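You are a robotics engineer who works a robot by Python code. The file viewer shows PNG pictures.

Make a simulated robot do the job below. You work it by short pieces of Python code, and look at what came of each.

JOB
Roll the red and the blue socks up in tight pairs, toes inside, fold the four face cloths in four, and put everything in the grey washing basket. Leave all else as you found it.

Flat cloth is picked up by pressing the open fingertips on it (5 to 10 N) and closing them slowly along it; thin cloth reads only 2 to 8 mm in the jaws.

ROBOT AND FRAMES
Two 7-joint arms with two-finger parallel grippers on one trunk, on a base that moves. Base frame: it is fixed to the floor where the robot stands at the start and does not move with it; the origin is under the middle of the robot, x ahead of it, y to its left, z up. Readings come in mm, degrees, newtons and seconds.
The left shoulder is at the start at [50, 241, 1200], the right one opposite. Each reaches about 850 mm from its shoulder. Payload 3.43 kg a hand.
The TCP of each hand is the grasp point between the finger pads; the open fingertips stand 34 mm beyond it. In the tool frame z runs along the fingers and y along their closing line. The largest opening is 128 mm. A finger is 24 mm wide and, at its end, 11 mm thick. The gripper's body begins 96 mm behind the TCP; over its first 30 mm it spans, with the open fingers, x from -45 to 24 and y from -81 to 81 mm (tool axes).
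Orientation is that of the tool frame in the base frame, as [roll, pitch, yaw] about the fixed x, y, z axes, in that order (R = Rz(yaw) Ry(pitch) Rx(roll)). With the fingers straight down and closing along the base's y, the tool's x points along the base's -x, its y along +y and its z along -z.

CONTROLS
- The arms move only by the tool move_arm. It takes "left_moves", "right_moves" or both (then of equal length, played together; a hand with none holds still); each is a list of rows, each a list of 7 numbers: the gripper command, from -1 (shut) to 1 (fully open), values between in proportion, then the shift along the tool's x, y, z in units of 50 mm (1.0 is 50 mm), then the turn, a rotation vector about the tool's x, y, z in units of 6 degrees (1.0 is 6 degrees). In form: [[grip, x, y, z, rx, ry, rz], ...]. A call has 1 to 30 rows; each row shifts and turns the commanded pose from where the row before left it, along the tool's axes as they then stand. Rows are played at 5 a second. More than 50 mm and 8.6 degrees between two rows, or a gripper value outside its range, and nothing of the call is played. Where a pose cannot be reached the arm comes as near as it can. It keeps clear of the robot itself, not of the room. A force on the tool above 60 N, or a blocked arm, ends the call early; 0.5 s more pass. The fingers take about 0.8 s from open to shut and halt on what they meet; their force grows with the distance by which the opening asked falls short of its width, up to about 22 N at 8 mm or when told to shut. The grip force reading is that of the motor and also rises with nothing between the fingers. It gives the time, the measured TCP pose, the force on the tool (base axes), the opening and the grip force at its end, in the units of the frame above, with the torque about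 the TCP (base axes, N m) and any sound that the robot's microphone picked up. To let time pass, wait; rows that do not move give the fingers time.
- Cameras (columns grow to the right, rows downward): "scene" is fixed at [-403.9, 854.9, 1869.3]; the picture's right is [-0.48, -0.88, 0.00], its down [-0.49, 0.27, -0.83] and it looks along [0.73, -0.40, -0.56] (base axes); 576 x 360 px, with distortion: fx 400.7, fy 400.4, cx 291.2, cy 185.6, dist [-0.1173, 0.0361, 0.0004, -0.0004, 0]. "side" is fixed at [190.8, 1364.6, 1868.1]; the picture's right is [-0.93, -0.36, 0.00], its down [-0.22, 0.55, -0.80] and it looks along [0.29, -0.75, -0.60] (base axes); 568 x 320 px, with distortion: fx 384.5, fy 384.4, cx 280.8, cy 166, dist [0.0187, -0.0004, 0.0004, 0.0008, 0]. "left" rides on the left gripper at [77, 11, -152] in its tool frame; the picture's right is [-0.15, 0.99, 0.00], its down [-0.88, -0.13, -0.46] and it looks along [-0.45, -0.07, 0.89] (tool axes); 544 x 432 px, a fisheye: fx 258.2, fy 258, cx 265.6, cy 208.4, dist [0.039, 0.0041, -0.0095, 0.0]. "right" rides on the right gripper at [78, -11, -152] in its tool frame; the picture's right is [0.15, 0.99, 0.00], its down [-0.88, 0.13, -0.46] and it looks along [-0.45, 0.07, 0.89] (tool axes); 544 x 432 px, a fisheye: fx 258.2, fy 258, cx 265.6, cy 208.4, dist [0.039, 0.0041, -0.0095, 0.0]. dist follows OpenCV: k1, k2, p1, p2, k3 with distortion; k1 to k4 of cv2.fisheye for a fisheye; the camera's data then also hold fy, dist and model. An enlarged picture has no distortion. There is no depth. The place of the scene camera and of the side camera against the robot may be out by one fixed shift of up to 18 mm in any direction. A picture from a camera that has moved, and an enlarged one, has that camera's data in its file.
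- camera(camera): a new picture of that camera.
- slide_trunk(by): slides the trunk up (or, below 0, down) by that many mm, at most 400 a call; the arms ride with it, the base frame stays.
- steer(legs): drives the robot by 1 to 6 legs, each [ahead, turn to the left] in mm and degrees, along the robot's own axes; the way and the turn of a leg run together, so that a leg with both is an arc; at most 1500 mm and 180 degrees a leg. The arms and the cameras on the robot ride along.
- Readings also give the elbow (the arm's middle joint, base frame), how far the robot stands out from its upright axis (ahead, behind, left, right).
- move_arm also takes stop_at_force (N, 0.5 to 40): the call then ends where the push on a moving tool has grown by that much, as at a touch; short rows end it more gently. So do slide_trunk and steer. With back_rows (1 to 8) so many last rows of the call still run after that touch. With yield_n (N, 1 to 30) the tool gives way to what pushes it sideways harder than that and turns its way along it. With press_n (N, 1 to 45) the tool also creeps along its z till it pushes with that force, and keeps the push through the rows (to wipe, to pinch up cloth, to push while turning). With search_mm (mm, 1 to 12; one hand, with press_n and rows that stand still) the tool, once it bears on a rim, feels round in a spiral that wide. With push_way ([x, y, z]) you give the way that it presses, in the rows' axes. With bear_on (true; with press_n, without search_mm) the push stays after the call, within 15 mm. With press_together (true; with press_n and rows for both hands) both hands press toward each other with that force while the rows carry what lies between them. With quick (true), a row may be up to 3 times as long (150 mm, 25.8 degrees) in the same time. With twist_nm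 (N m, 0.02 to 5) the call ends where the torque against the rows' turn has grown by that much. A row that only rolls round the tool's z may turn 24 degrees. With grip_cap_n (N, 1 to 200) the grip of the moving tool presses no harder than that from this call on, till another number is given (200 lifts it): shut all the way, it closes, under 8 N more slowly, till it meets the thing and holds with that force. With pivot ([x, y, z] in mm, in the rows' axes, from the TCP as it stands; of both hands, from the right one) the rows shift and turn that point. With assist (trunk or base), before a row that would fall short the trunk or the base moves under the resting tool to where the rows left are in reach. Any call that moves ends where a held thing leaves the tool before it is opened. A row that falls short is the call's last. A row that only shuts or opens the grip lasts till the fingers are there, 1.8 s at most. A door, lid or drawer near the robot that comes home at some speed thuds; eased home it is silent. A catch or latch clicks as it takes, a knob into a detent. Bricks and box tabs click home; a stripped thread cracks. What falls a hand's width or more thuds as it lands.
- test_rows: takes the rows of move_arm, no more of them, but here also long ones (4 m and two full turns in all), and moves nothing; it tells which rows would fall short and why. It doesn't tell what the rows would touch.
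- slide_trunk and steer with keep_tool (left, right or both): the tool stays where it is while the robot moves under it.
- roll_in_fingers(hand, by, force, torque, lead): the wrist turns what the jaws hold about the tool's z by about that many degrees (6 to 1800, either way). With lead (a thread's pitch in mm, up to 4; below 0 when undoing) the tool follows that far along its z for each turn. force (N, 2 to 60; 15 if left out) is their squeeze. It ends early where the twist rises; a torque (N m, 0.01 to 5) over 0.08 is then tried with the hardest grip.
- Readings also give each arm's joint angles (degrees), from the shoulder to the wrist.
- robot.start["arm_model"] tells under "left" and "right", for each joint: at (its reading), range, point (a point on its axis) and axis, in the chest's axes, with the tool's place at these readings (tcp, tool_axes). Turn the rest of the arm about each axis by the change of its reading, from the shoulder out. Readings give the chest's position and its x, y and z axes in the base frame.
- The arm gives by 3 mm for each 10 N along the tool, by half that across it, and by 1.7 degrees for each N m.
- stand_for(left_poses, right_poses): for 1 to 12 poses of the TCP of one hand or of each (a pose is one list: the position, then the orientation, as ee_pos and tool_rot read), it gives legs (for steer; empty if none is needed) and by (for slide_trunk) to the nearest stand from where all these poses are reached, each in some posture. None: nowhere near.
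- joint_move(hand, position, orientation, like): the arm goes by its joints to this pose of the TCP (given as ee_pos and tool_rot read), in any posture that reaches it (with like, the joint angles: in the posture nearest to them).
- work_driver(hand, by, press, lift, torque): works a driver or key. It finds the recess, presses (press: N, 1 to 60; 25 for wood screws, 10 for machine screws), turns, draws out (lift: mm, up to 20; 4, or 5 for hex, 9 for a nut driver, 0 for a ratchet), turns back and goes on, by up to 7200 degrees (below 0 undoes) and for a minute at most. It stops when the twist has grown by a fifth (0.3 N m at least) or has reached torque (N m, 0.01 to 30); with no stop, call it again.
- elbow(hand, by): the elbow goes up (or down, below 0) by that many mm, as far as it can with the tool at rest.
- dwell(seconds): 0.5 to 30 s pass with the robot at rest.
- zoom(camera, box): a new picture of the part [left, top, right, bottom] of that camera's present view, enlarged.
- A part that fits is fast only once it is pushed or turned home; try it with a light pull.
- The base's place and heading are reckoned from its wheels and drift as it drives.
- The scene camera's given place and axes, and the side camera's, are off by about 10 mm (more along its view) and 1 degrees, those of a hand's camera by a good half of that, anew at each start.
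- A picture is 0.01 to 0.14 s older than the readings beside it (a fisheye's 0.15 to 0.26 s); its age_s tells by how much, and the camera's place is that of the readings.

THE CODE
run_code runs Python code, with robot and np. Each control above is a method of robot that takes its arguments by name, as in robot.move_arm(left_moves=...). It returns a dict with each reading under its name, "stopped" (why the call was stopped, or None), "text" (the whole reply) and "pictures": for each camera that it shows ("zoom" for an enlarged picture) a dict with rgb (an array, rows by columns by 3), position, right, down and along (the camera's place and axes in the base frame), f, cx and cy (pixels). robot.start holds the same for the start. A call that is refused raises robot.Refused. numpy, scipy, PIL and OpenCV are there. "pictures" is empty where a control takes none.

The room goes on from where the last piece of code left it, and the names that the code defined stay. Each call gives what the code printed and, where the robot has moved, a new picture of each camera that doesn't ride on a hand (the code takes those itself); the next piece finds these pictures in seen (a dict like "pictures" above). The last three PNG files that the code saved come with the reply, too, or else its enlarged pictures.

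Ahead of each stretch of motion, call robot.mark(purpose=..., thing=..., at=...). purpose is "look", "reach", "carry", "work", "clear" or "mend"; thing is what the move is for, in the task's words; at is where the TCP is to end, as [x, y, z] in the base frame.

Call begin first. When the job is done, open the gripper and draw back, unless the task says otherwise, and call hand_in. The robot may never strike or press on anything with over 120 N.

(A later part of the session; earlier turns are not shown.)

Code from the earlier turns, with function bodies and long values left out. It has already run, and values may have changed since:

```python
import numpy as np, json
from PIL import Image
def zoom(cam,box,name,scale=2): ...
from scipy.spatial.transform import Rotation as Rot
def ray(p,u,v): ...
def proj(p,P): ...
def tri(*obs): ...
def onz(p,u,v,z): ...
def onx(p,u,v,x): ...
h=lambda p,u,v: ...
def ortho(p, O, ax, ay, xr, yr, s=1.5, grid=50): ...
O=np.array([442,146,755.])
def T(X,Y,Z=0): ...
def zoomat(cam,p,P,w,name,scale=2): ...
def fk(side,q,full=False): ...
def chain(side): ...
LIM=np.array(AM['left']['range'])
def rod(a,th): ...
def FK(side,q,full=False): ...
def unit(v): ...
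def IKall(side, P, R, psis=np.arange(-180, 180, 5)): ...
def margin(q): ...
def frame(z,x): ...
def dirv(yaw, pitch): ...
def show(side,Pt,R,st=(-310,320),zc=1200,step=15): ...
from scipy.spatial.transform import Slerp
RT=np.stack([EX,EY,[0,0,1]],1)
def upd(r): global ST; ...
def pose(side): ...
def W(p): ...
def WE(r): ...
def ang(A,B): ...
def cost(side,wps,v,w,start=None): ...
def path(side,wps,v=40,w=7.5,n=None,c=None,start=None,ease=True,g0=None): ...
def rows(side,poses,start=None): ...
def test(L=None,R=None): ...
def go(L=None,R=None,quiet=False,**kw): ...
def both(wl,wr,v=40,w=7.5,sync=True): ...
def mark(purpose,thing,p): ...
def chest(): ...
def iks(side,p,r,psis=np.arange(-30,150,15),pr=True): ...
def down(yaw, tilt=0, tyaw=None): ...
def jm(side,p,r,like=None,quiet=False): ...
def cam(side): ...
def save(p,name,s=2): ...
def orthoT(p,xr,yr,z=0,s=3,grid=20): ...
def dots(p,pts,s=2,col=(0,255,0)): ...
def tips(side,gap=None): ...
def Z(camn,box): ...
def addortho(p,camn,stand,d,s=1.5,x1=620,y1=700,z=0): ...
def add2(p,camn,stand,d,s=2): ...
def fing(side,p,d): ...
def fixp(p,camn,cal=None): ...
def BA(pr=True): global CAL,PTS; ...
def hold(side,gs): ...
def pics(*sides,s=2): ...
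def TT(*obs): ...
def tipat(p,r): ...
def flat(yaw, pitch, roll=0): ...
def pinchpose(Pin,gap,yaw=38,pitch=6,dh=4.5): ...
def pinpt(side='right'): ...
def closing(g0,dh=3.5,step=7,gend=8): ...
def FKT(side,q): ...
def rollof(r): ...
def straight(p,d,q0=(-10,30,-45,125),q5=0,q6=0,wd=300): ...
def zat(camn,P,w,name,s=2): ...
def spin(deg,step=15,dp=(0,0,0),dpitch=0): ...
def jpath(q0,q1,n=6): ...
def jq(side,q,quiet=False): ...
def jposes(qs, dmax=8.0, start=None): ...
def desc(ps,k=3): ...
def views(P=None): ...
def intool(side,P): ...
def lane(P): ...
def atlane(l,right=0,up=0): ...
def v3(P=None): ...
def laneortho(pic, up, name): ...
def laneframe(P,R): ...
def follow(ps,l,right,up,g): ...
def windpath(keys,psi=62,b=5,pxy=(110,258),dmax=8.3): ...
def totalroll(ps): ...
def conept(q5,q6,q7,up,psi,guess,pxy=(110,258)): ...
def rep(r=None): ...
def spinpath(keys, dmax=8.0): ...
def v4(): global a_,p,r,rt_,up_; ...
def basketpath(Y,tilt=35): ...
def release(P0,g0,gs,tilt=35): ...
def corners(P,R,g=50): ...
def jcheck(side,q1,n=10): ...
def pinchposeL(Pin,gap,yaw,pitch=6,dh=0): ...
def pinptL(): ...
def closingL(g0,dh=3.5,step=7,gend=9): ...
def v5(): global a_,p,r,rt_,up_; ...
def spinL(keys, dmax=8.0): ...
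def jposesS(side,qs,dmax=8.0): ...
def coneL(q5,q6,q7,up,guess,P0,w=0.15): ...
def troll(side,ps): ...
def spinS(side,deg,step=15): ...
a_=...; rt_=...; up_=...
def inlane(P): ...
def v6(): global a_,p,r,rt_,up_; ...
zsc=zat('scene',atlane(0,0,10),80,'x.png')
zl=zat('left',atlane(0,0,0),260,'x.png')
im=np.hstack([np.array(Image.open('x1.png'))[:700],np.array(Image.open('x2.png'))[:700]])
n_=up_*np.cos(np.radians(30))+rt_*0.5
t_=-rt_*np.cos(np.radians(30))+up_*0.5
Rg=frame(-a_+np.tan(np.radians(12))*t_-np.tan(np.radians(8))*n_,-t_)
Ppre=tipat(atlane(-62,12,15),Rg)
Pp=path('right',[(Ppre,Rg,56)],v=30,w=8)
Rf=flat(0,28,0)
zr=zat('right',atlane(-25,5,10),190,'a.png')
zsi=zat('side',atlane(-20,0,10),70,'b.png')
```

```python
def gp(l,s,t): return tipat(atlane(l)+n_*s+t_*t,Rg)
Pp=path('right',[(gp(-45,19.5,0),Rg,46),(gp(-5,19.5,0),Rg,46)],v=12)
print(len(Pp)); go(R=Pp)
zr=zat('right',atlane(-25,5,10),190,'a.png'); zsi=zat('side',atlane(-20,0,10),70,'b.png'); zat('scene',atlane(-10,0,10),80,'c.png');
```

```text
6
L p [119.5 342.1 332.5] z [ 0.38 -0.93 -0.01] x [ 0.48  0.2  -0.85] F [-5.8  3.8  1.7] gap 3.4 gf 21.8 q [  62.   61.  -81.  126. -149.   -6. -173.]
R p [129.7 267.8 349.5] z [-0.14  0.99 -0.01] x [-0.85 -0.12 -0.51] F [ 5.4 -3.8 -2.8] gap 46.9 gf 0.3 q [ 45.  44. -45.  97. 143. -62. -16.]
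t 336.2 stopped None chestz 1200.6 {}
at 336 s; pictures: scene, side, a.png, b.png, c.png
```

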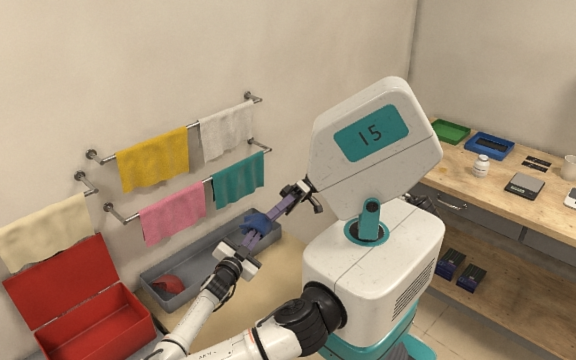

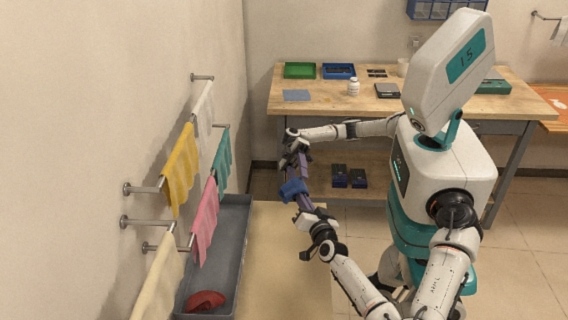

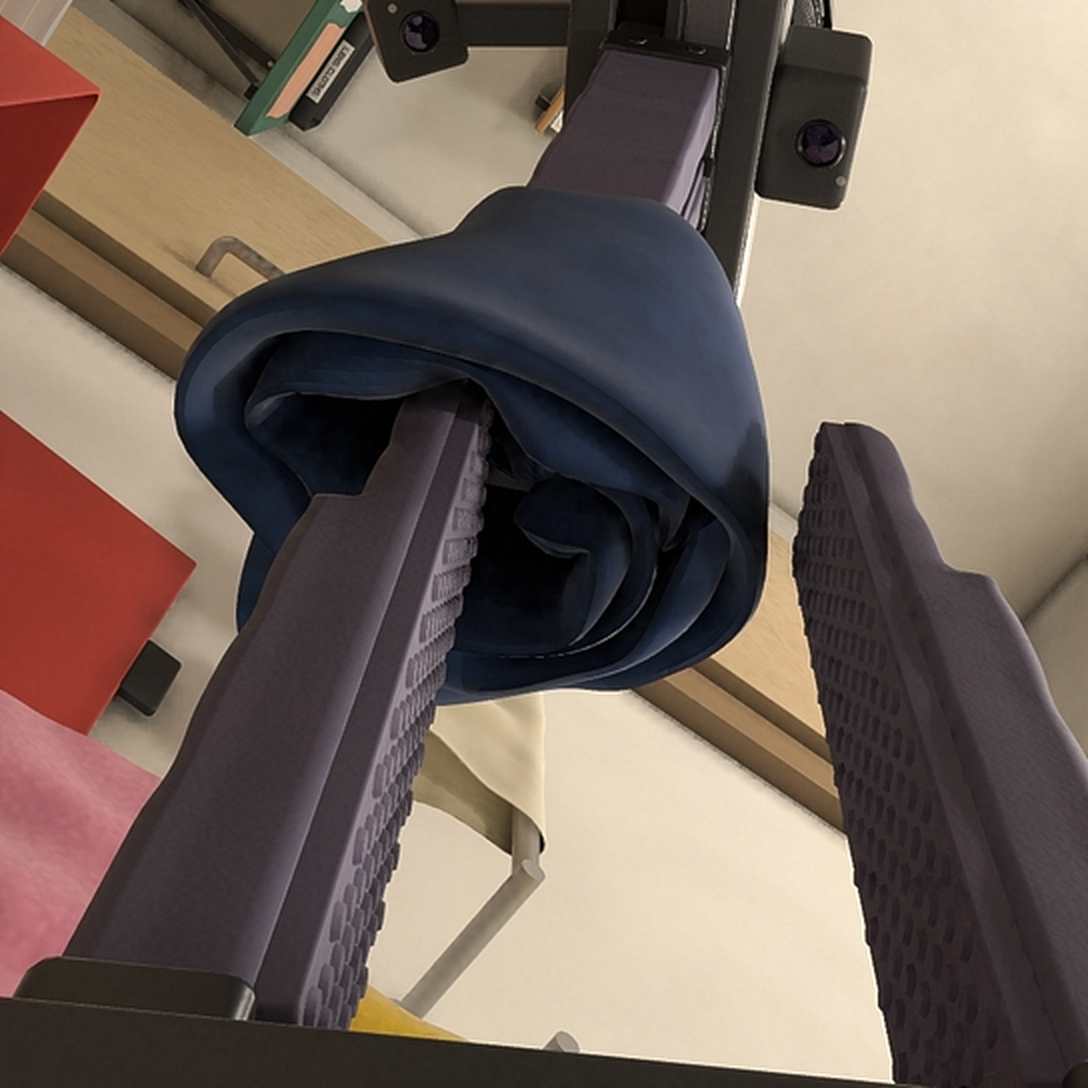

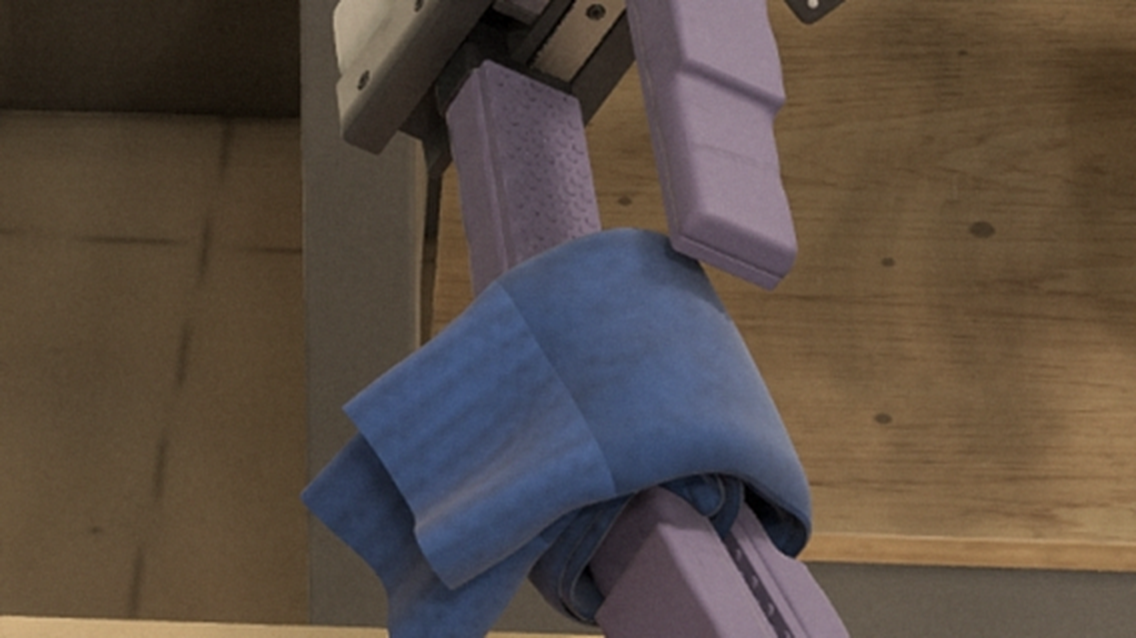

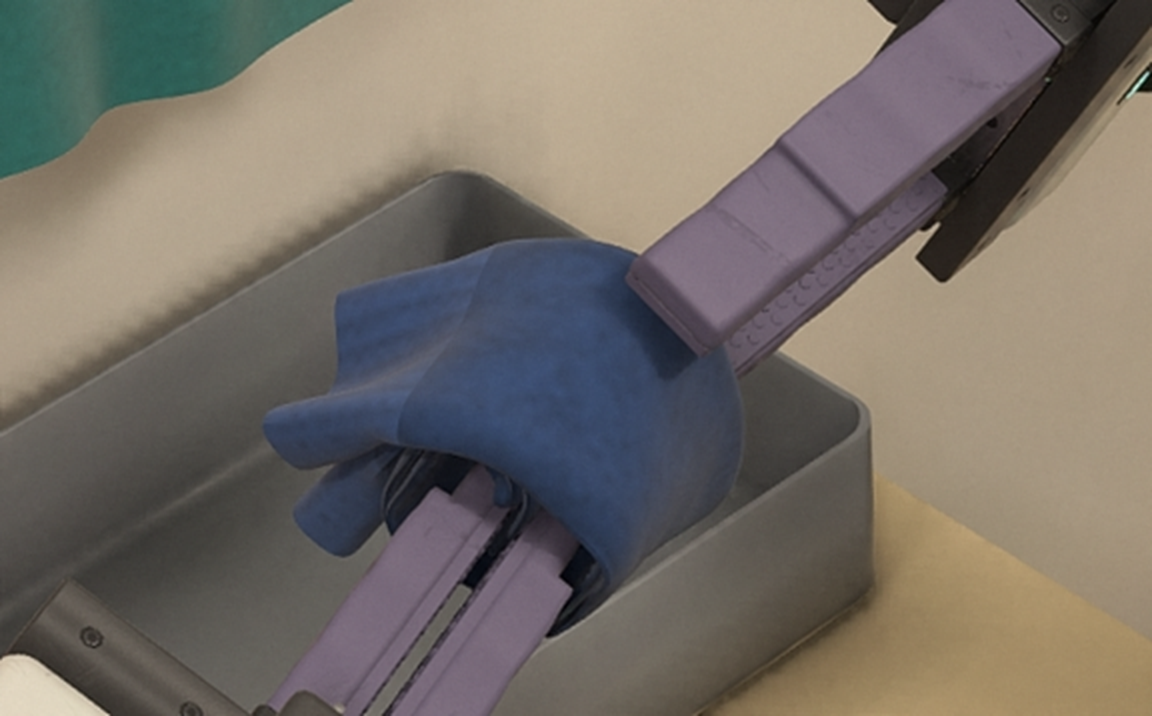

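```python
mark('work','blue socks',gp(-5,24,3))
Pp=[(gp(-5,19.5+4.5*u,3*min(1,2*u)),Rg,g) for u,g in zip([.2,.4,.6,.8,1,1,1,1,1],[40,32,24,16,8,0,0,0,0])]
go(R=Pp)
zr=zat('right',atlane(-25,5,10),190,'a.png'); zsi=zat('side',atlane(-20,0,10),70,'b.png'); zat('scene',atlane(-10,0,10),80,'c.png');
```

```text
L p [118.2 341.5 336.6] z [ 0.37 -0.93  0.01] x [ 0.49  0.19 -0.85] F [-7.4  3.2  9.1] gap 3.4 gf 21.9 q [  61.   61.  -81.  126. -149.   -7. -174.]
R p [130.9 268.1 352.4] z [-0.13  0.99 -0.02] x [-0.85 -0.12 -0.51] F [ 5.4 -3.8 -9.5] gap 10.9 gf 21.4 q [ 46.  45. -45.  98. 142. -61. -14.]
t 338.6 stopped None chestz 1200.6 {}
at 339 s; pictures: scene, side, a.png, b.png, c.png
```

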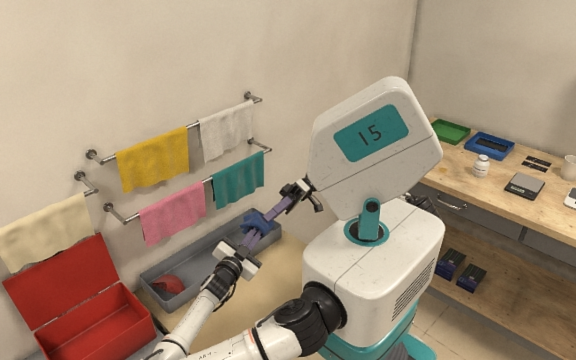

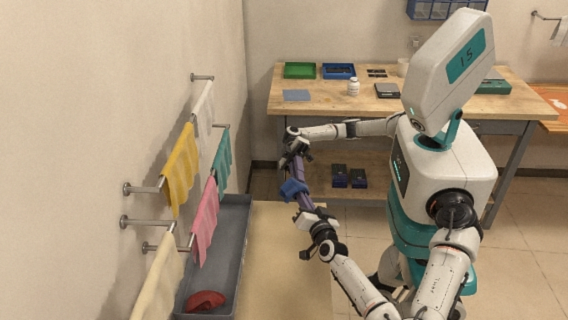

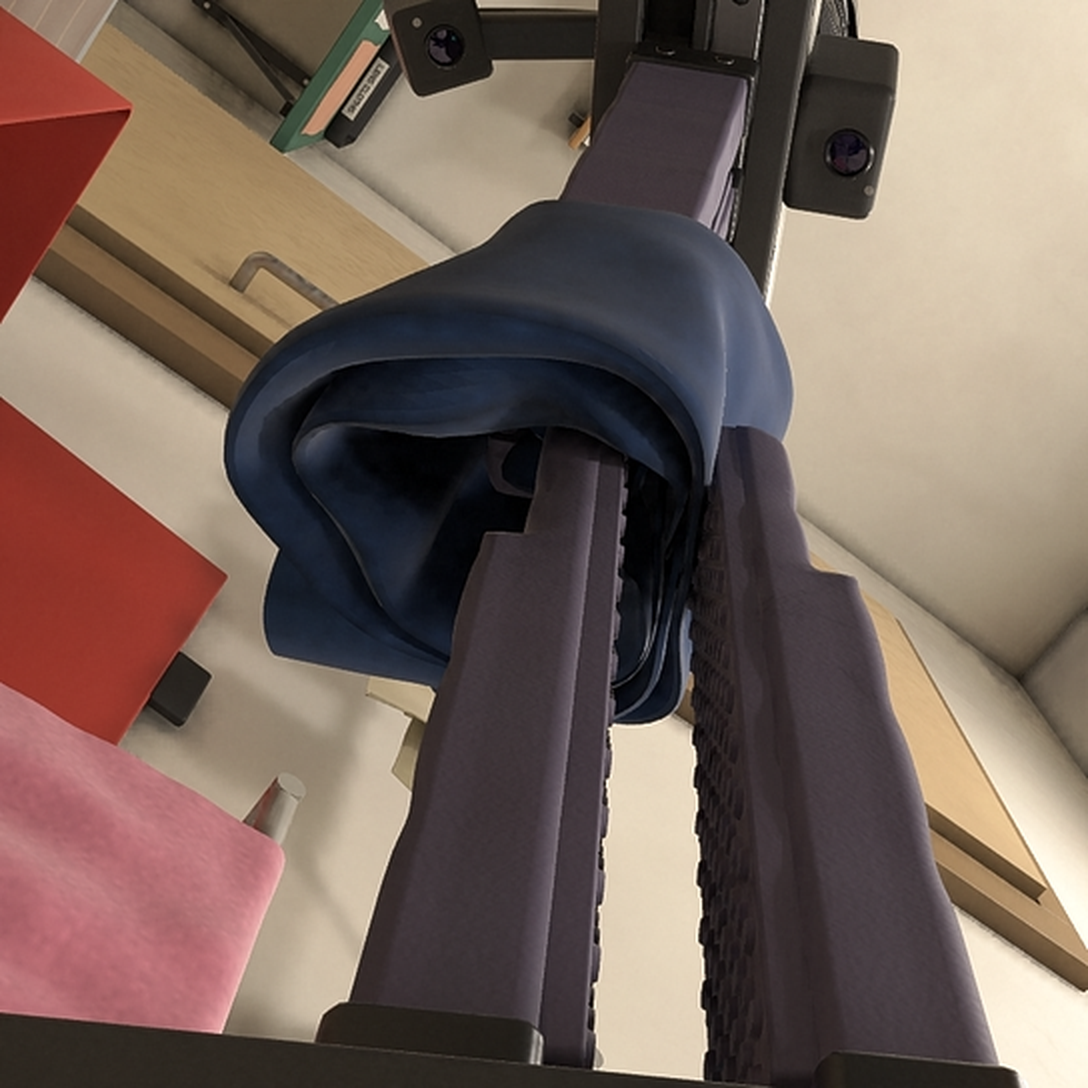

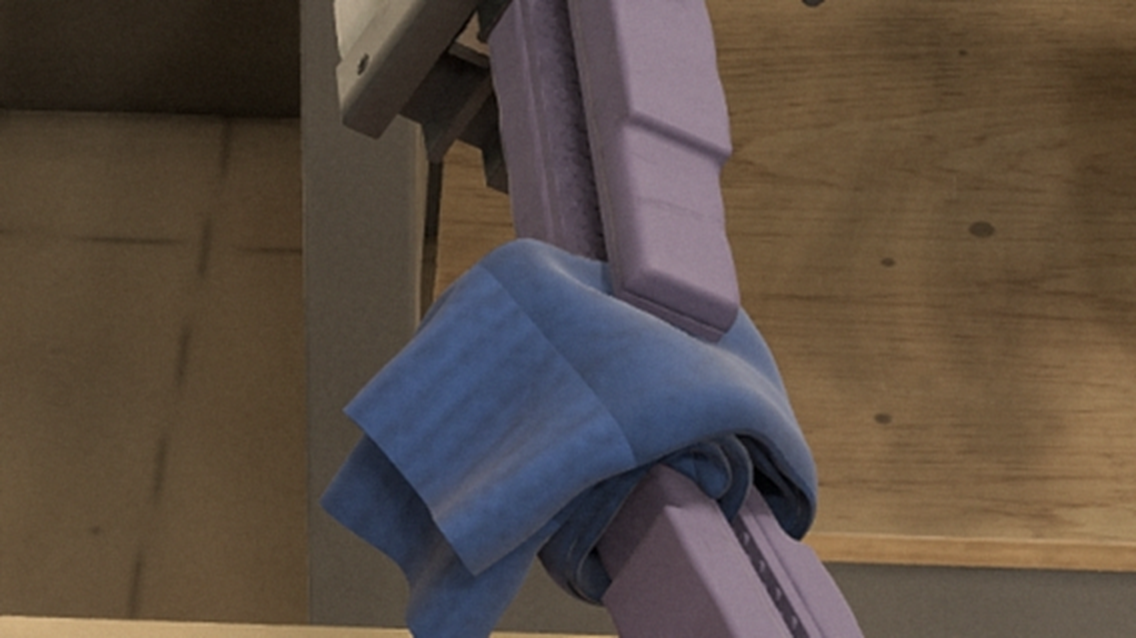

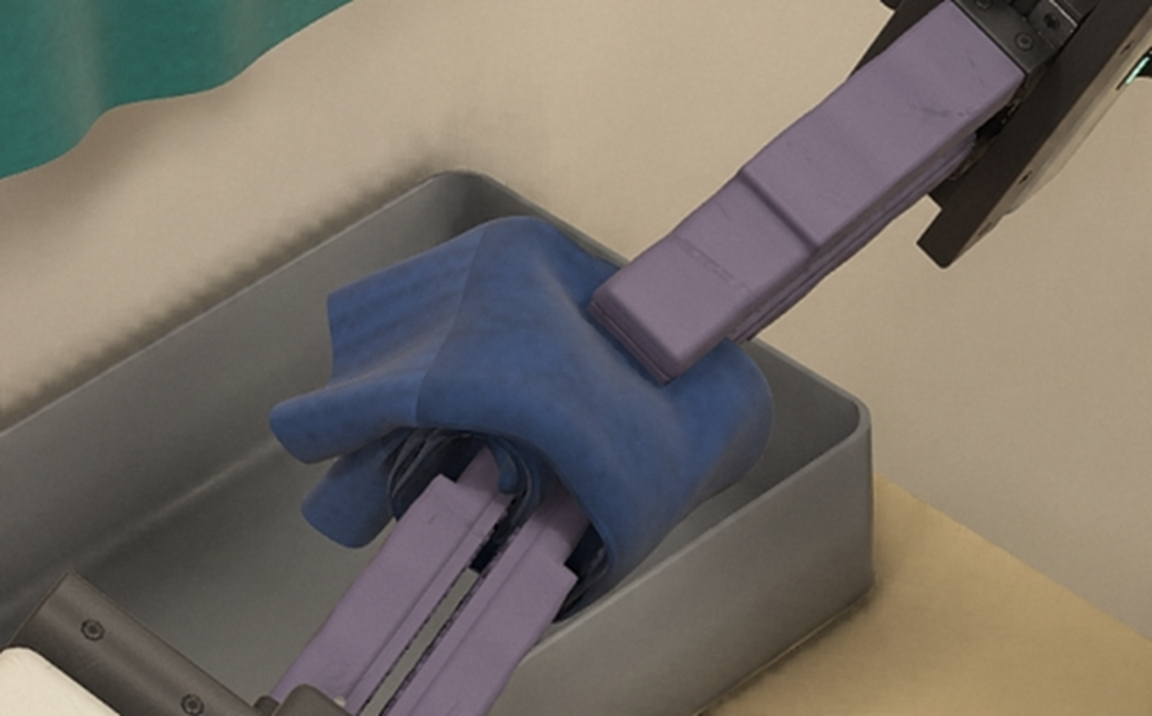

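```python
pr_,rr_=pose('right')
mark('carry','blue socks',pr_+a_*55)
Lr=hold('left',[10,10,10,10,10,10,10,10,10,10])
Rr=[(pr_+a_*d,rr_,0) for d in (0,0,0,0,4,12,22,34,46,55)]
go(L=Lr,R=Rr)
Q=atlane(-60,0,0)
zr=zat('right',Q,210,'a.png'); zsi=zat('left',Q,170,'b.png'); zat('scene',Q,90,'c.png');
```

```text
L p [116.9 342.2 339.8] z [ 0.36 -0.93  0.02] x [ 0.49  0.17 -0.86] F [-5.2  1.5  3.1] gap 10.5 gf 0.1 q [  61.   62.  -80.  126. -149.   -8. -173.]
R p [150.8 217.7 353.7] z [-0.13  0.99 -0.  ] x [-0.85 -0.12 -0.51] F [ 2.4 -1.3 -2.2] gap 9.2 gf 21.6 q [ 46.  46. -41.  90. 146. -70. -18.]
t 342.8 stopped None chestz 1200.6 {}
at 343 s; pictures: scene, side, a.png, b.png, c.png
```

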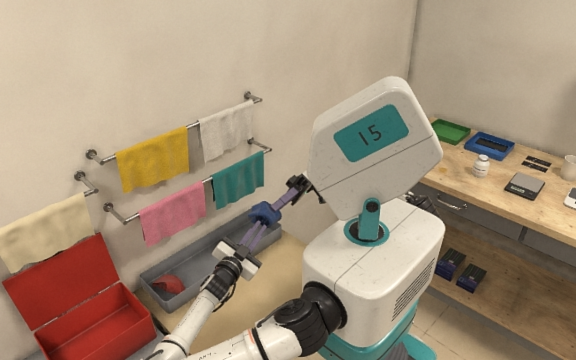

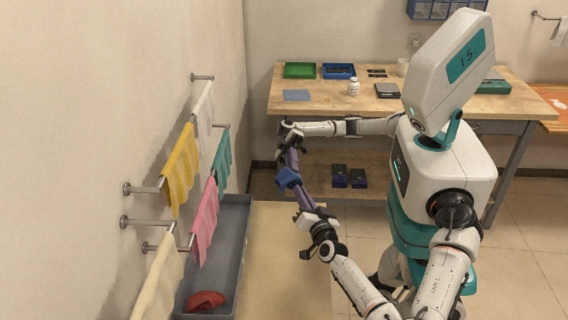

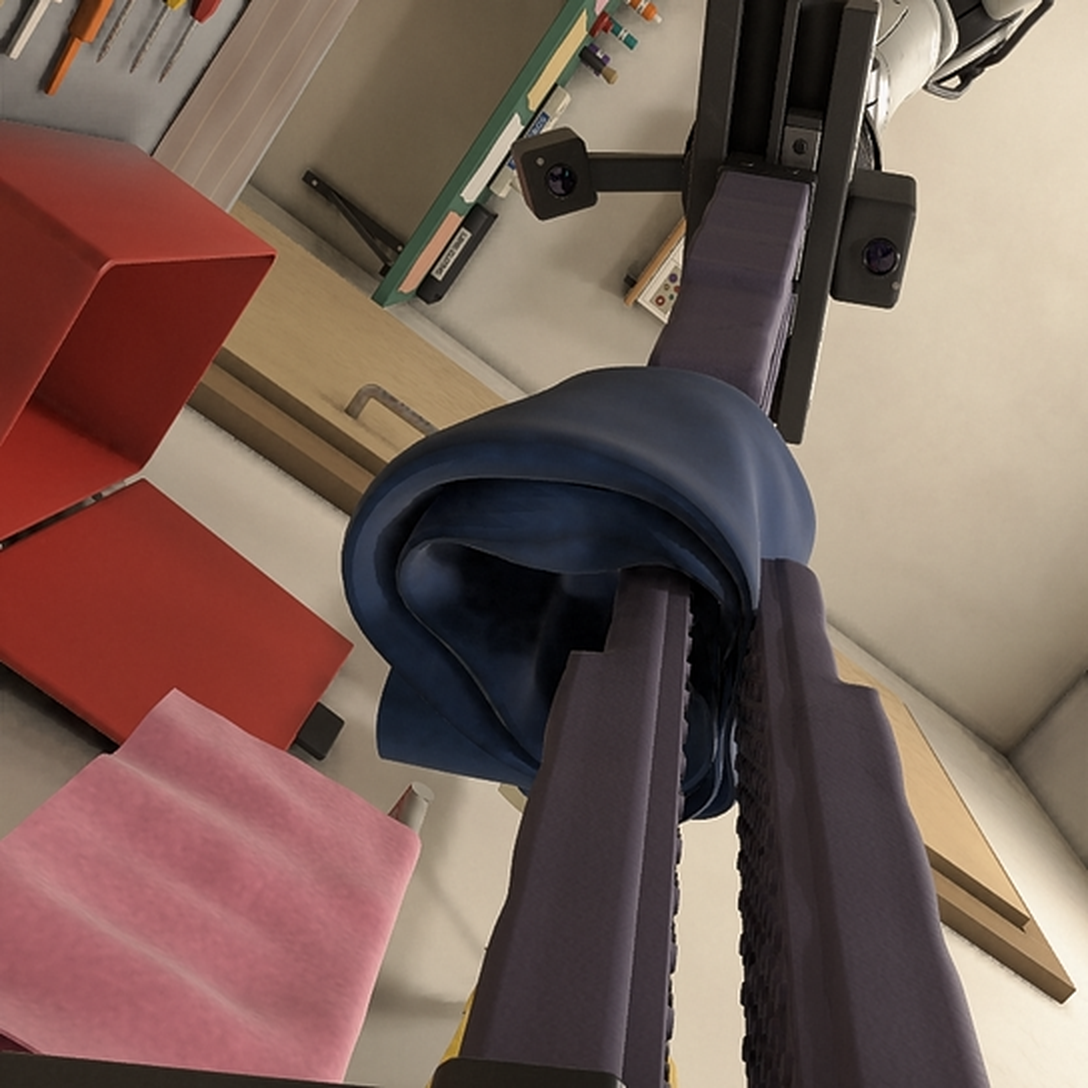

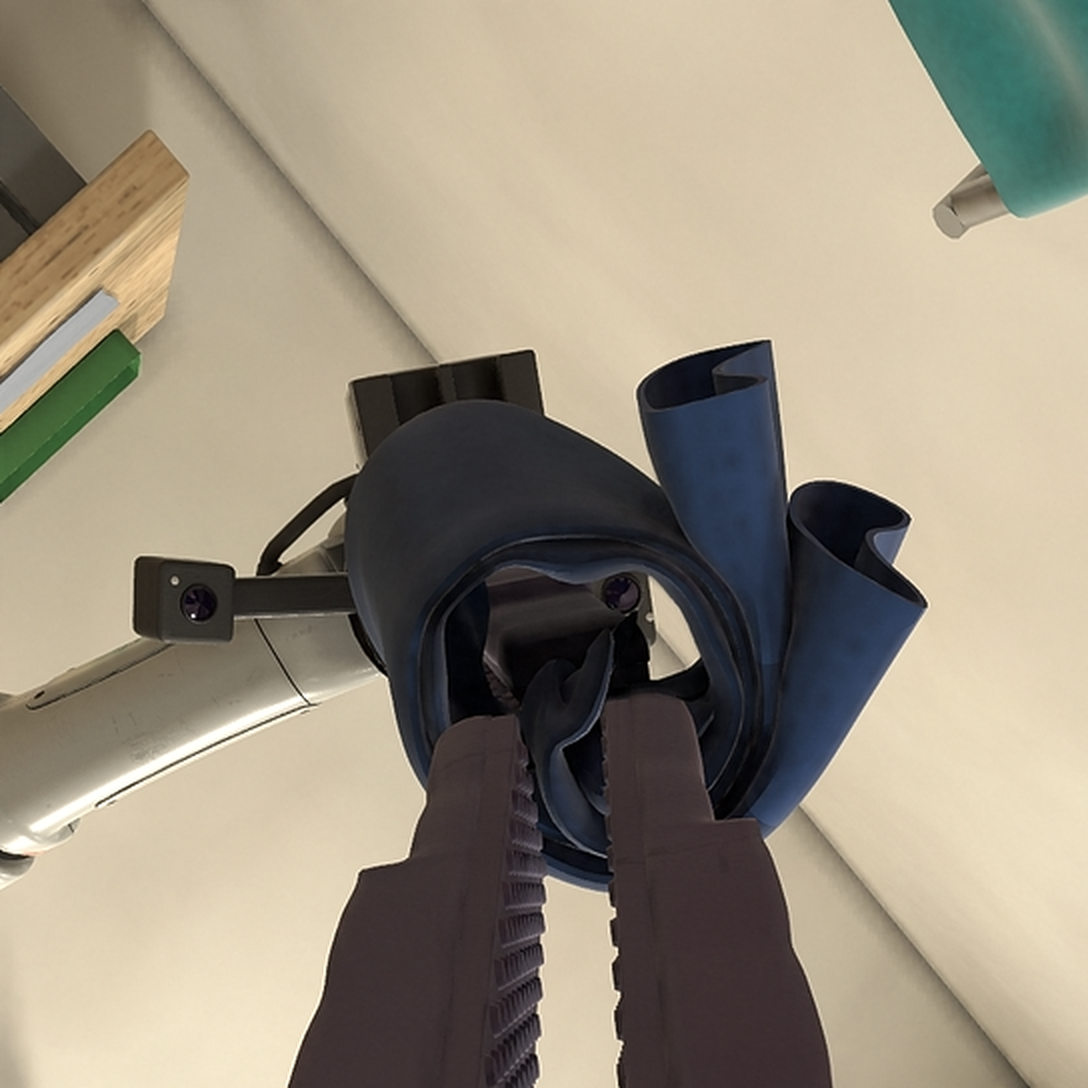

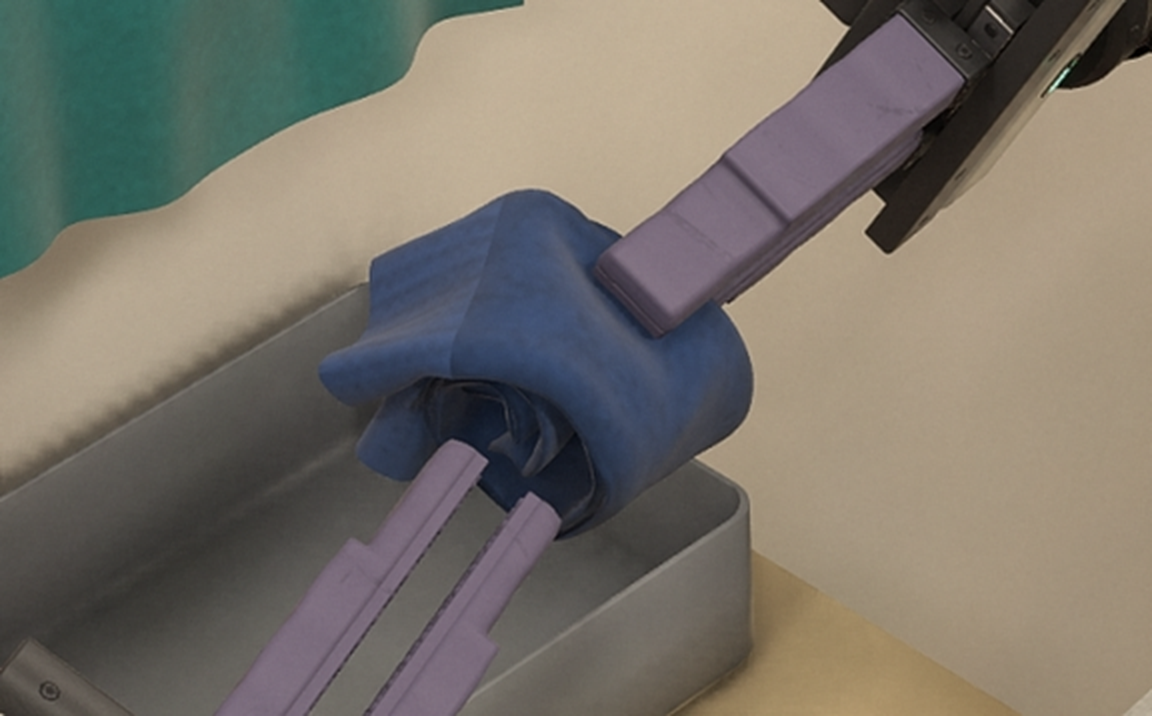

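```python
Rf=flat(0,22,0); pr_,rr_=pose('right')
sl=Slerp([0,1],Rot.from_matrix([rr_,Rf])); Rm=lambda u: sl(u).as_matrix()
print(ang(rr_,Rf))
wp=[(tipat([215,195,315],Rm(.25)),Rm(.25),0),(tipat([300,130,220],Rm(.62)),Rm(.62),0),(tipat([385,80,135],Rm(.95)),Rm(.95),0),(tipat([425,69,85],Rf),Rf,0),(tipat([433,67,56],Rf),Rf,0)]
Pp=path('right',wp,v=30,w=7.5)
for P_,R_,g in Pp[::2]:
    c=corners(P_,R_,10); print((P_+34*R_[:,2]).round(),c[:,2].min().round(),c[:,0].max().round(),R_[:,2].round(2))
t=test(R=Pp)
```

```text
157.67458132027124
[153. 246. 351.] 267.0 228.0 [-0.1   0.99  0.03]
[178. 224. 338.] 229.0 223.0 [0.04 0.99 0.16]
[203. 204. 323.] 197.0 225.0 [0.19 0.94 0.26]
[227. 186. 305.] 169.0 239.0 [0.36 0.87 0.33]
[248. 169. 283.] 141.0 260.0 [0.52 0.78 0.35]
[268. 154. 258.] 122.0 280.0 [0.67 0.66 0.34]
[289. 138. 233.] 113.0 299.0 [0.8  0.53 0.28]
[310. 123. 209.] 115.0 319.0 [0.9  0.39 0.18]
[332. 108. 189.] 128.0 338.0 [0.96 0.27 0.05]
[356.  94. 167.] 131.0 359.0 [ 0.98  0.15 -0.1 ]
[381.  82. 139.] 126.0 386.0 [ 0.96  0.05 -0.26]
[419.  71.  97.] 85.0 423.0 [ 0.93  0.01 -0.36]
[433.  67.  56.] 45.0 437.0 [ 0.93  0.   -0.37]
test 25 rows: every row is in reach
at 343 s; pictures: scene, side
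```

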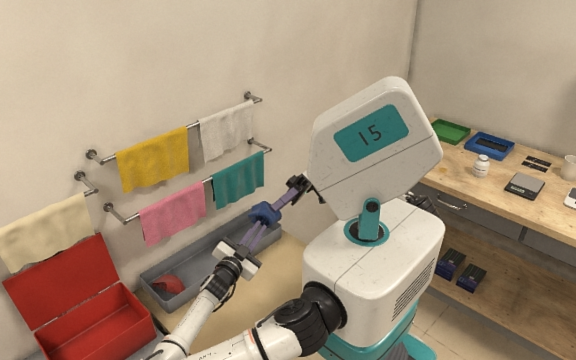

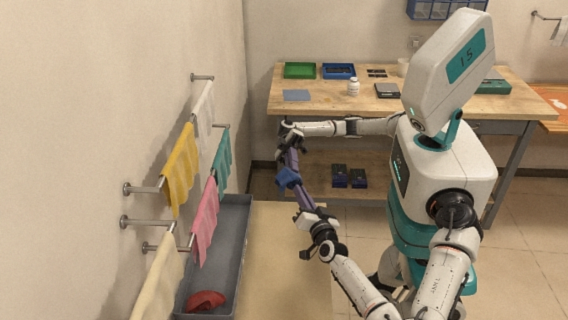

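```python
y0=np.degrees(np.arctan2(rr_[1,2],rr_[0,2])); r0=rollof(rr_); print(y0,r0,ang(flat(y0,0,r0),rr_))
Rm=lambda u: flat(y0*(1-u),22*u,r0*(1-u))
tips=[(185,218,338),(225,188,305),(270,152,255),(325,115,198),(385,80,135),(425,69,85),(433,67,56)]
us=[.14,.32,.52,.74,.95,1,1]
wp=[(tipat(t,Rm(u)),Rm(u),0) for t,u in zip(tips,us)]
Pp=path('right',wp,v=30,w=7.5)
t=test(R=Pp)
if 'every row' in t:
    mark('carry','blue socks',wp[-1][0]); go(R=Pp)
    Q=np.array([440,95,35.]); zat('right',Q,230,'a.png'); zat('side',Q,60,'b.png'); zat('scene',Q,70,'c.png');
```

```text
97.64683608977013 120.70034478581482 0.25795537425234766
test 26 rows: every row is in reach
L p [116.9 342.4 339.8] z [ 0.36 -0.93  0.02] x [ 0.49  0.17 -0.86] F [-4.9  1.2  2.9] gap 10.5 gf 0.1 q [  61.   62.  -80.  126. -149.   -8. -173.]
R p [402.2  67.4  68.8] z [ 0.93 -0.   -0.37] x [0.37 0.01 0.93] F [ 3.2 -0.7  0.3] gap 8.5 gf 21.4 q [ 26. -12.  21.  68.  12. -25. 146.]
t 350.0 stopped None chestz 1200.3 {}
at 350 s; pictures: scene, side, a.png, b.png, c.png
```

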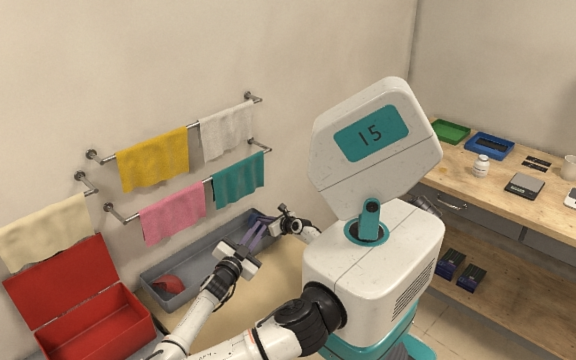

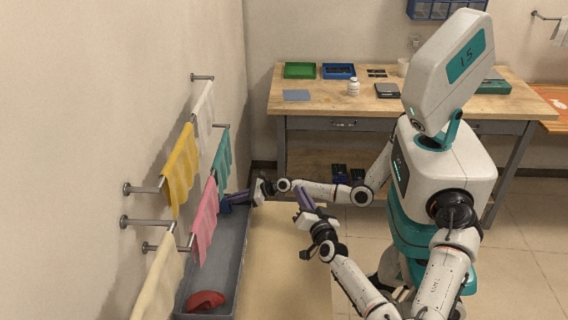

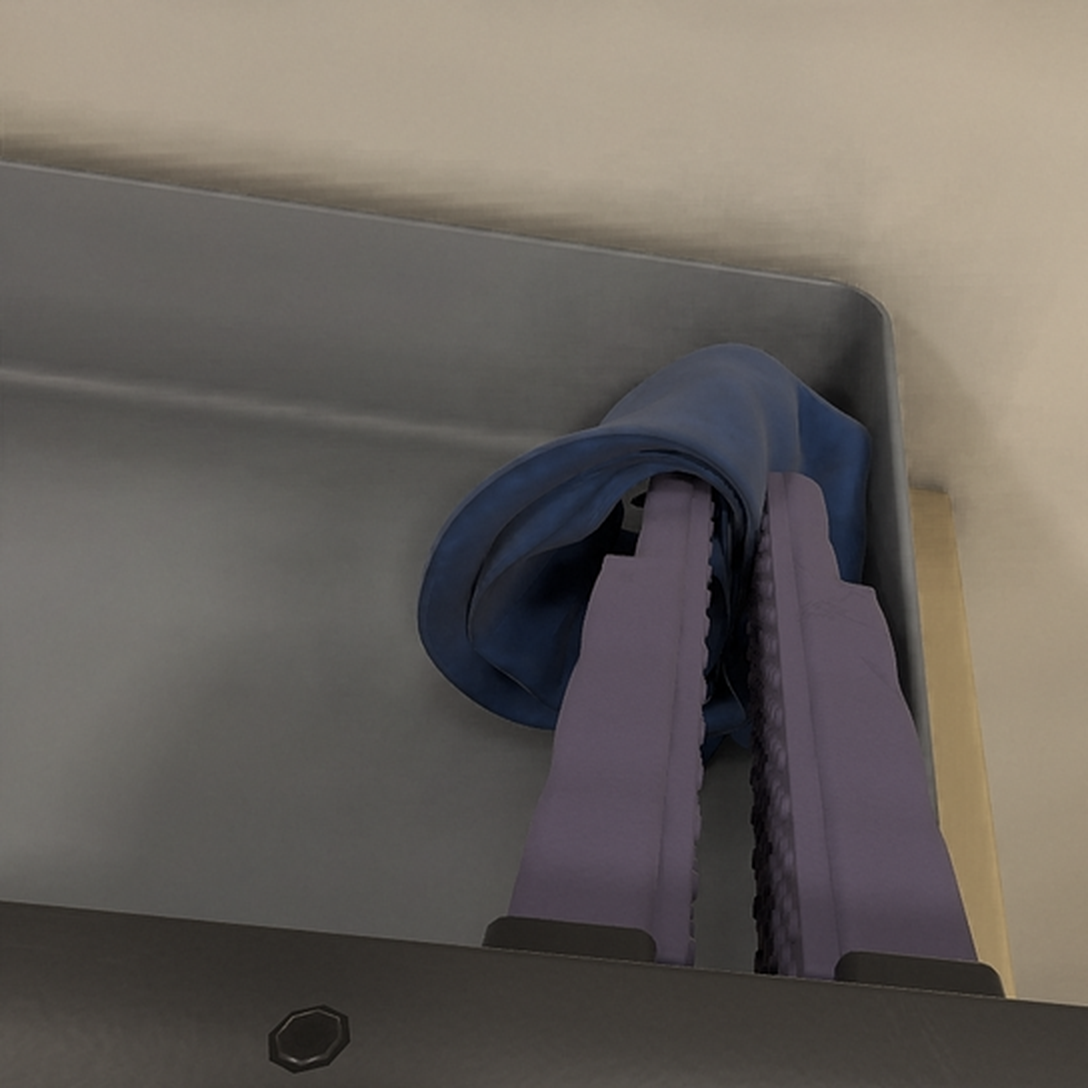

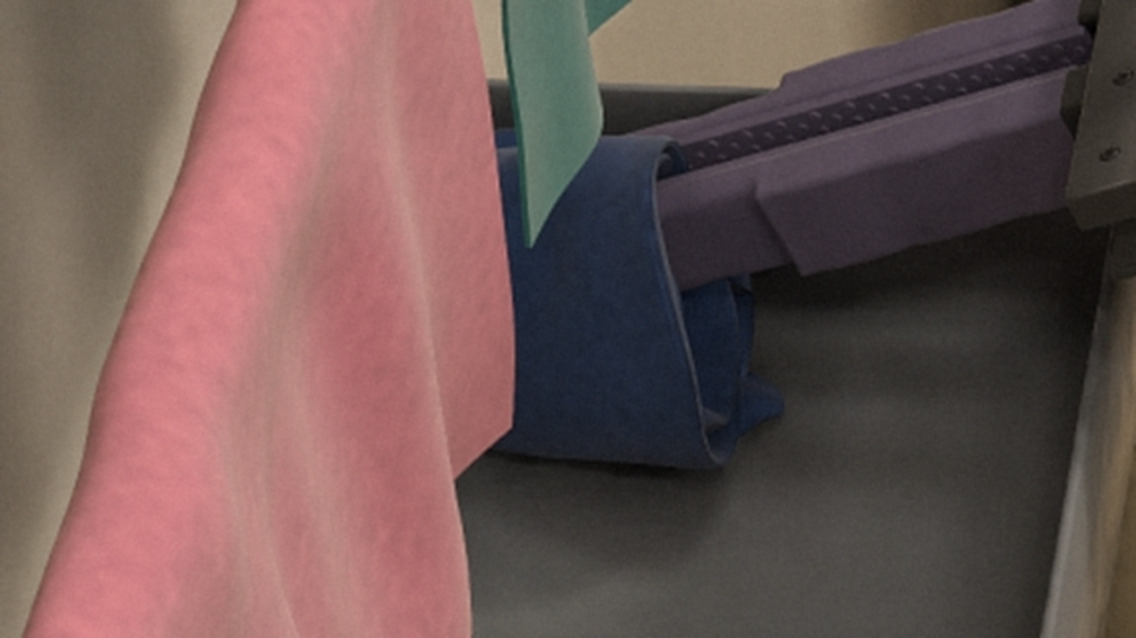

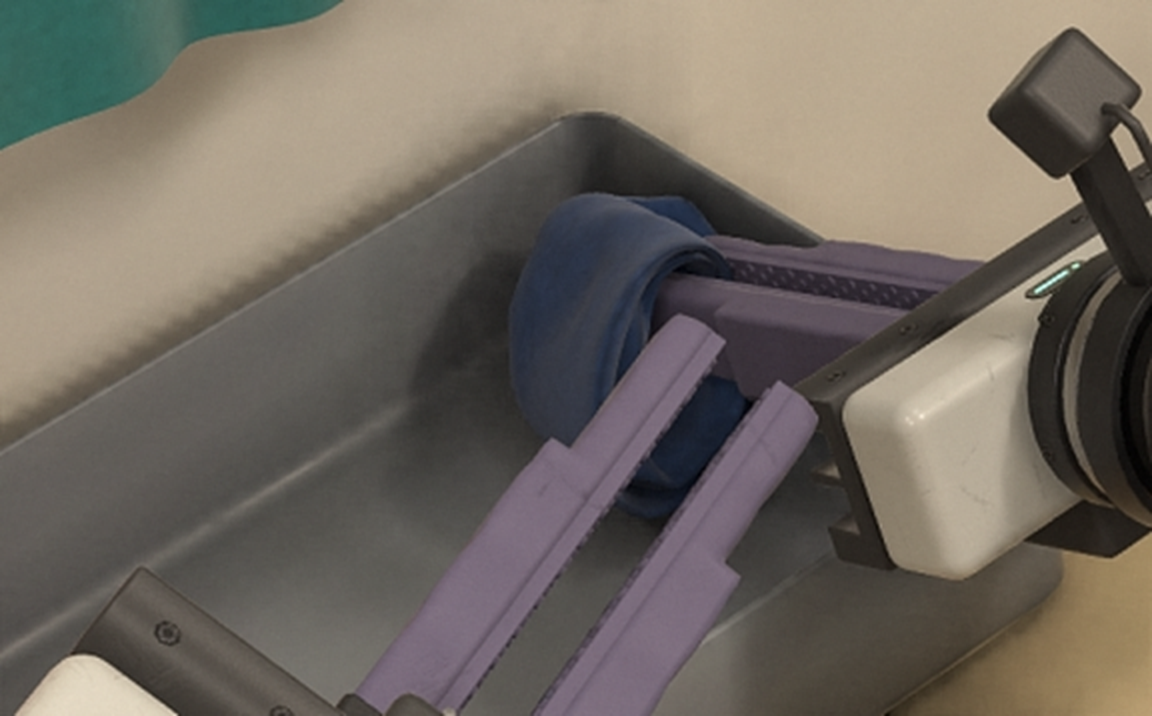

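```python
zr=zat('right',Q,230,'a.png'); zsi=zat('side',Q,60,'x.png'); zsc=zat('scene',Q,70,'x.png')
print(TT((zr,430,660),(zsi,712,462)))
print(TT((zr,712,755),(zsi,783,405)))
print(TT((zr,720,455),(zsi,668,140),(zsc,715,252)))
print(TT((zr,866,430),(zsc,690,203)))
print(TT((zr,735,345),(zsc,590,193)))
Image.fromarray(orthoT(zr,(370,510),(20,160),z=58,s=6,grid=10)).save('b.png')
Image.fromarray(orthoT(zr,(370,510),(20,160),z=20,s=6,grid=10)).save('c.png')
```

```text
(array([408.9, 123.7,  28.1]), [4.1, 4.1])
(array([409.1,  66.7,  -4.8]), [9.4, 9.4])
(array([419.5,  72.8,  76.8]), [7.2, 3.1, 6.2])
(array([458.2,  42.9,  57. ]), [5.4, 5.4])
(array([462.7,  72.3,  72.7]), [3.4, 3.4])
at 350 s; pictures: x.png, b.png, c.png
```

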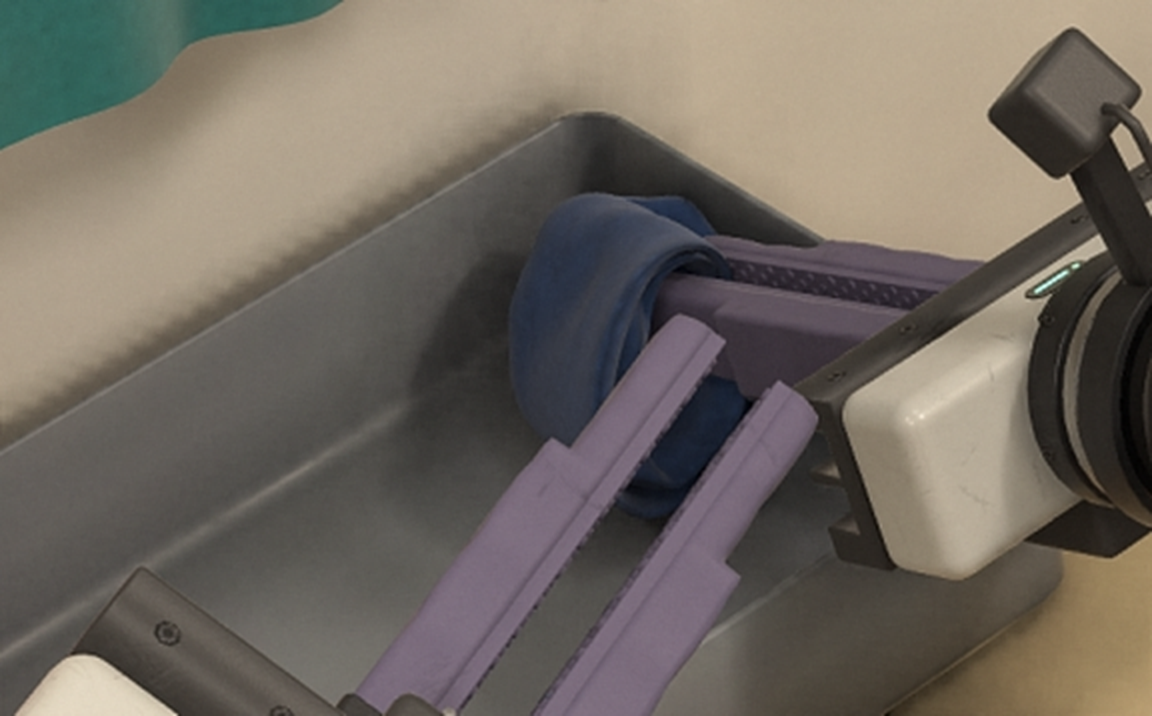

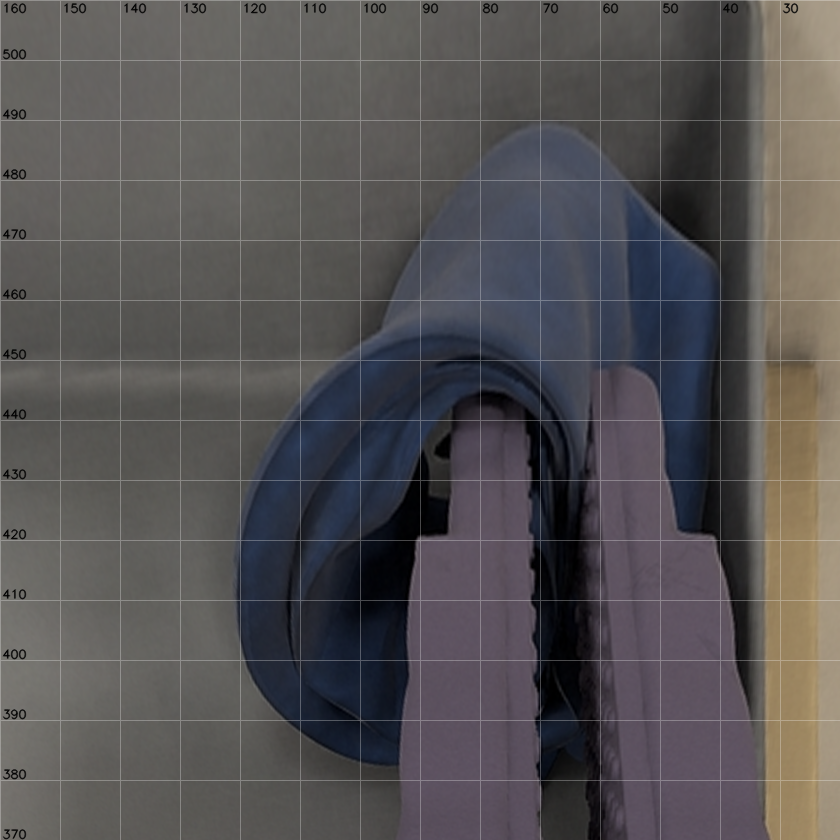

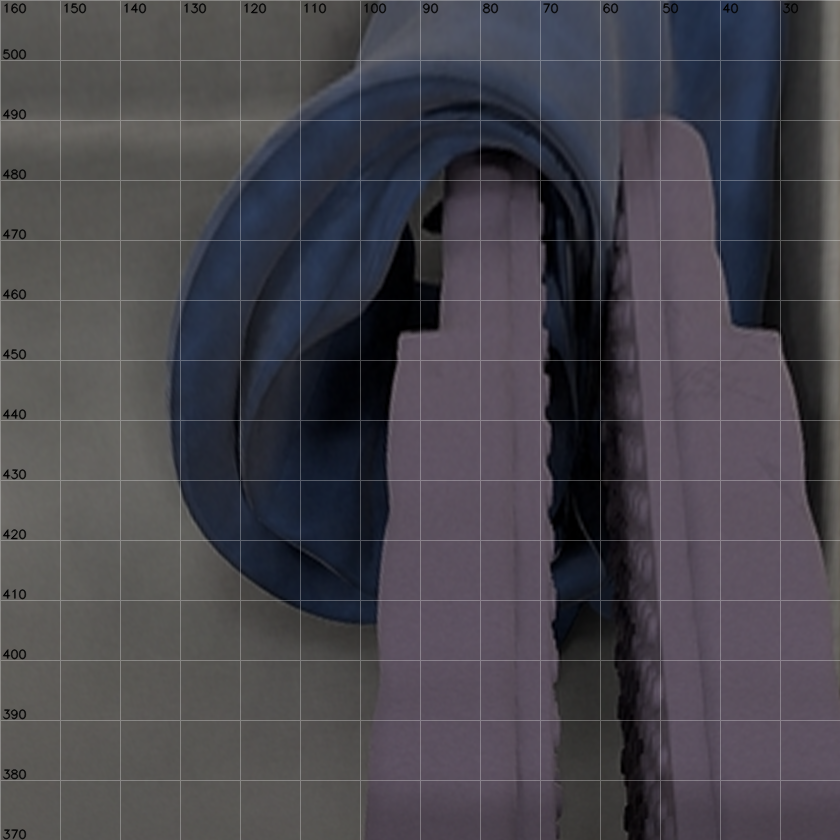

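```python
pr_,rr_=pose('right'); P1=pr_+[0,0,-7]
go(R=[(pr_+[0,0,-3.5],Rf,0),(P1,Rf,0)],quiet=True)
mark('clear','blue socks',P1+[-60,3,22])
P2=P1+[0,2,-1]
Pp=[(P1+[0,1,0],Rf,14),(P2,Rf,18),(P2,Rf,18),(P2,Rf,18),(P2+[-5,1,1],Rf,18),(P2+[-14,1,3],Rf,18),(P2+[-26,1,6],Rf,18),(P2+[-40,1,12],Rf,18),(P2+[-52,1,19],Rf,18),(P2+[-60,1,24],Rf,18)]
go(R=Pp)
zr=zat('right',Q,200,'a.png'); zsi=zat('side',Q,60,'b.png'); zsc=zat('scene',Q,70,'c.png')
```

```text
L p [116.9 342.4 339.9] z [ 0.36 -0.93  0.02] x [ 0.49  0.17 -0.86] F [-4.9  1.5  2.5] gap 10.5 gf 0.0 q [  61.   62.  -80.  126. -149.   -8. -173.]
R p [341.3  70.6  85.1] z [ 0.93 -0.   -0.38] x [ 0.38 -0.    0.93] F [ 2.1 -0.3  0. ] gap 18.0 gf 0.0 q [ 12.  -4.   5.  88.   3. -31. 172.]
t 353.7 stopped None chestz 1201.1 {}
at 354 s; pictures: scene, side, a.png, b.png, c.png
```

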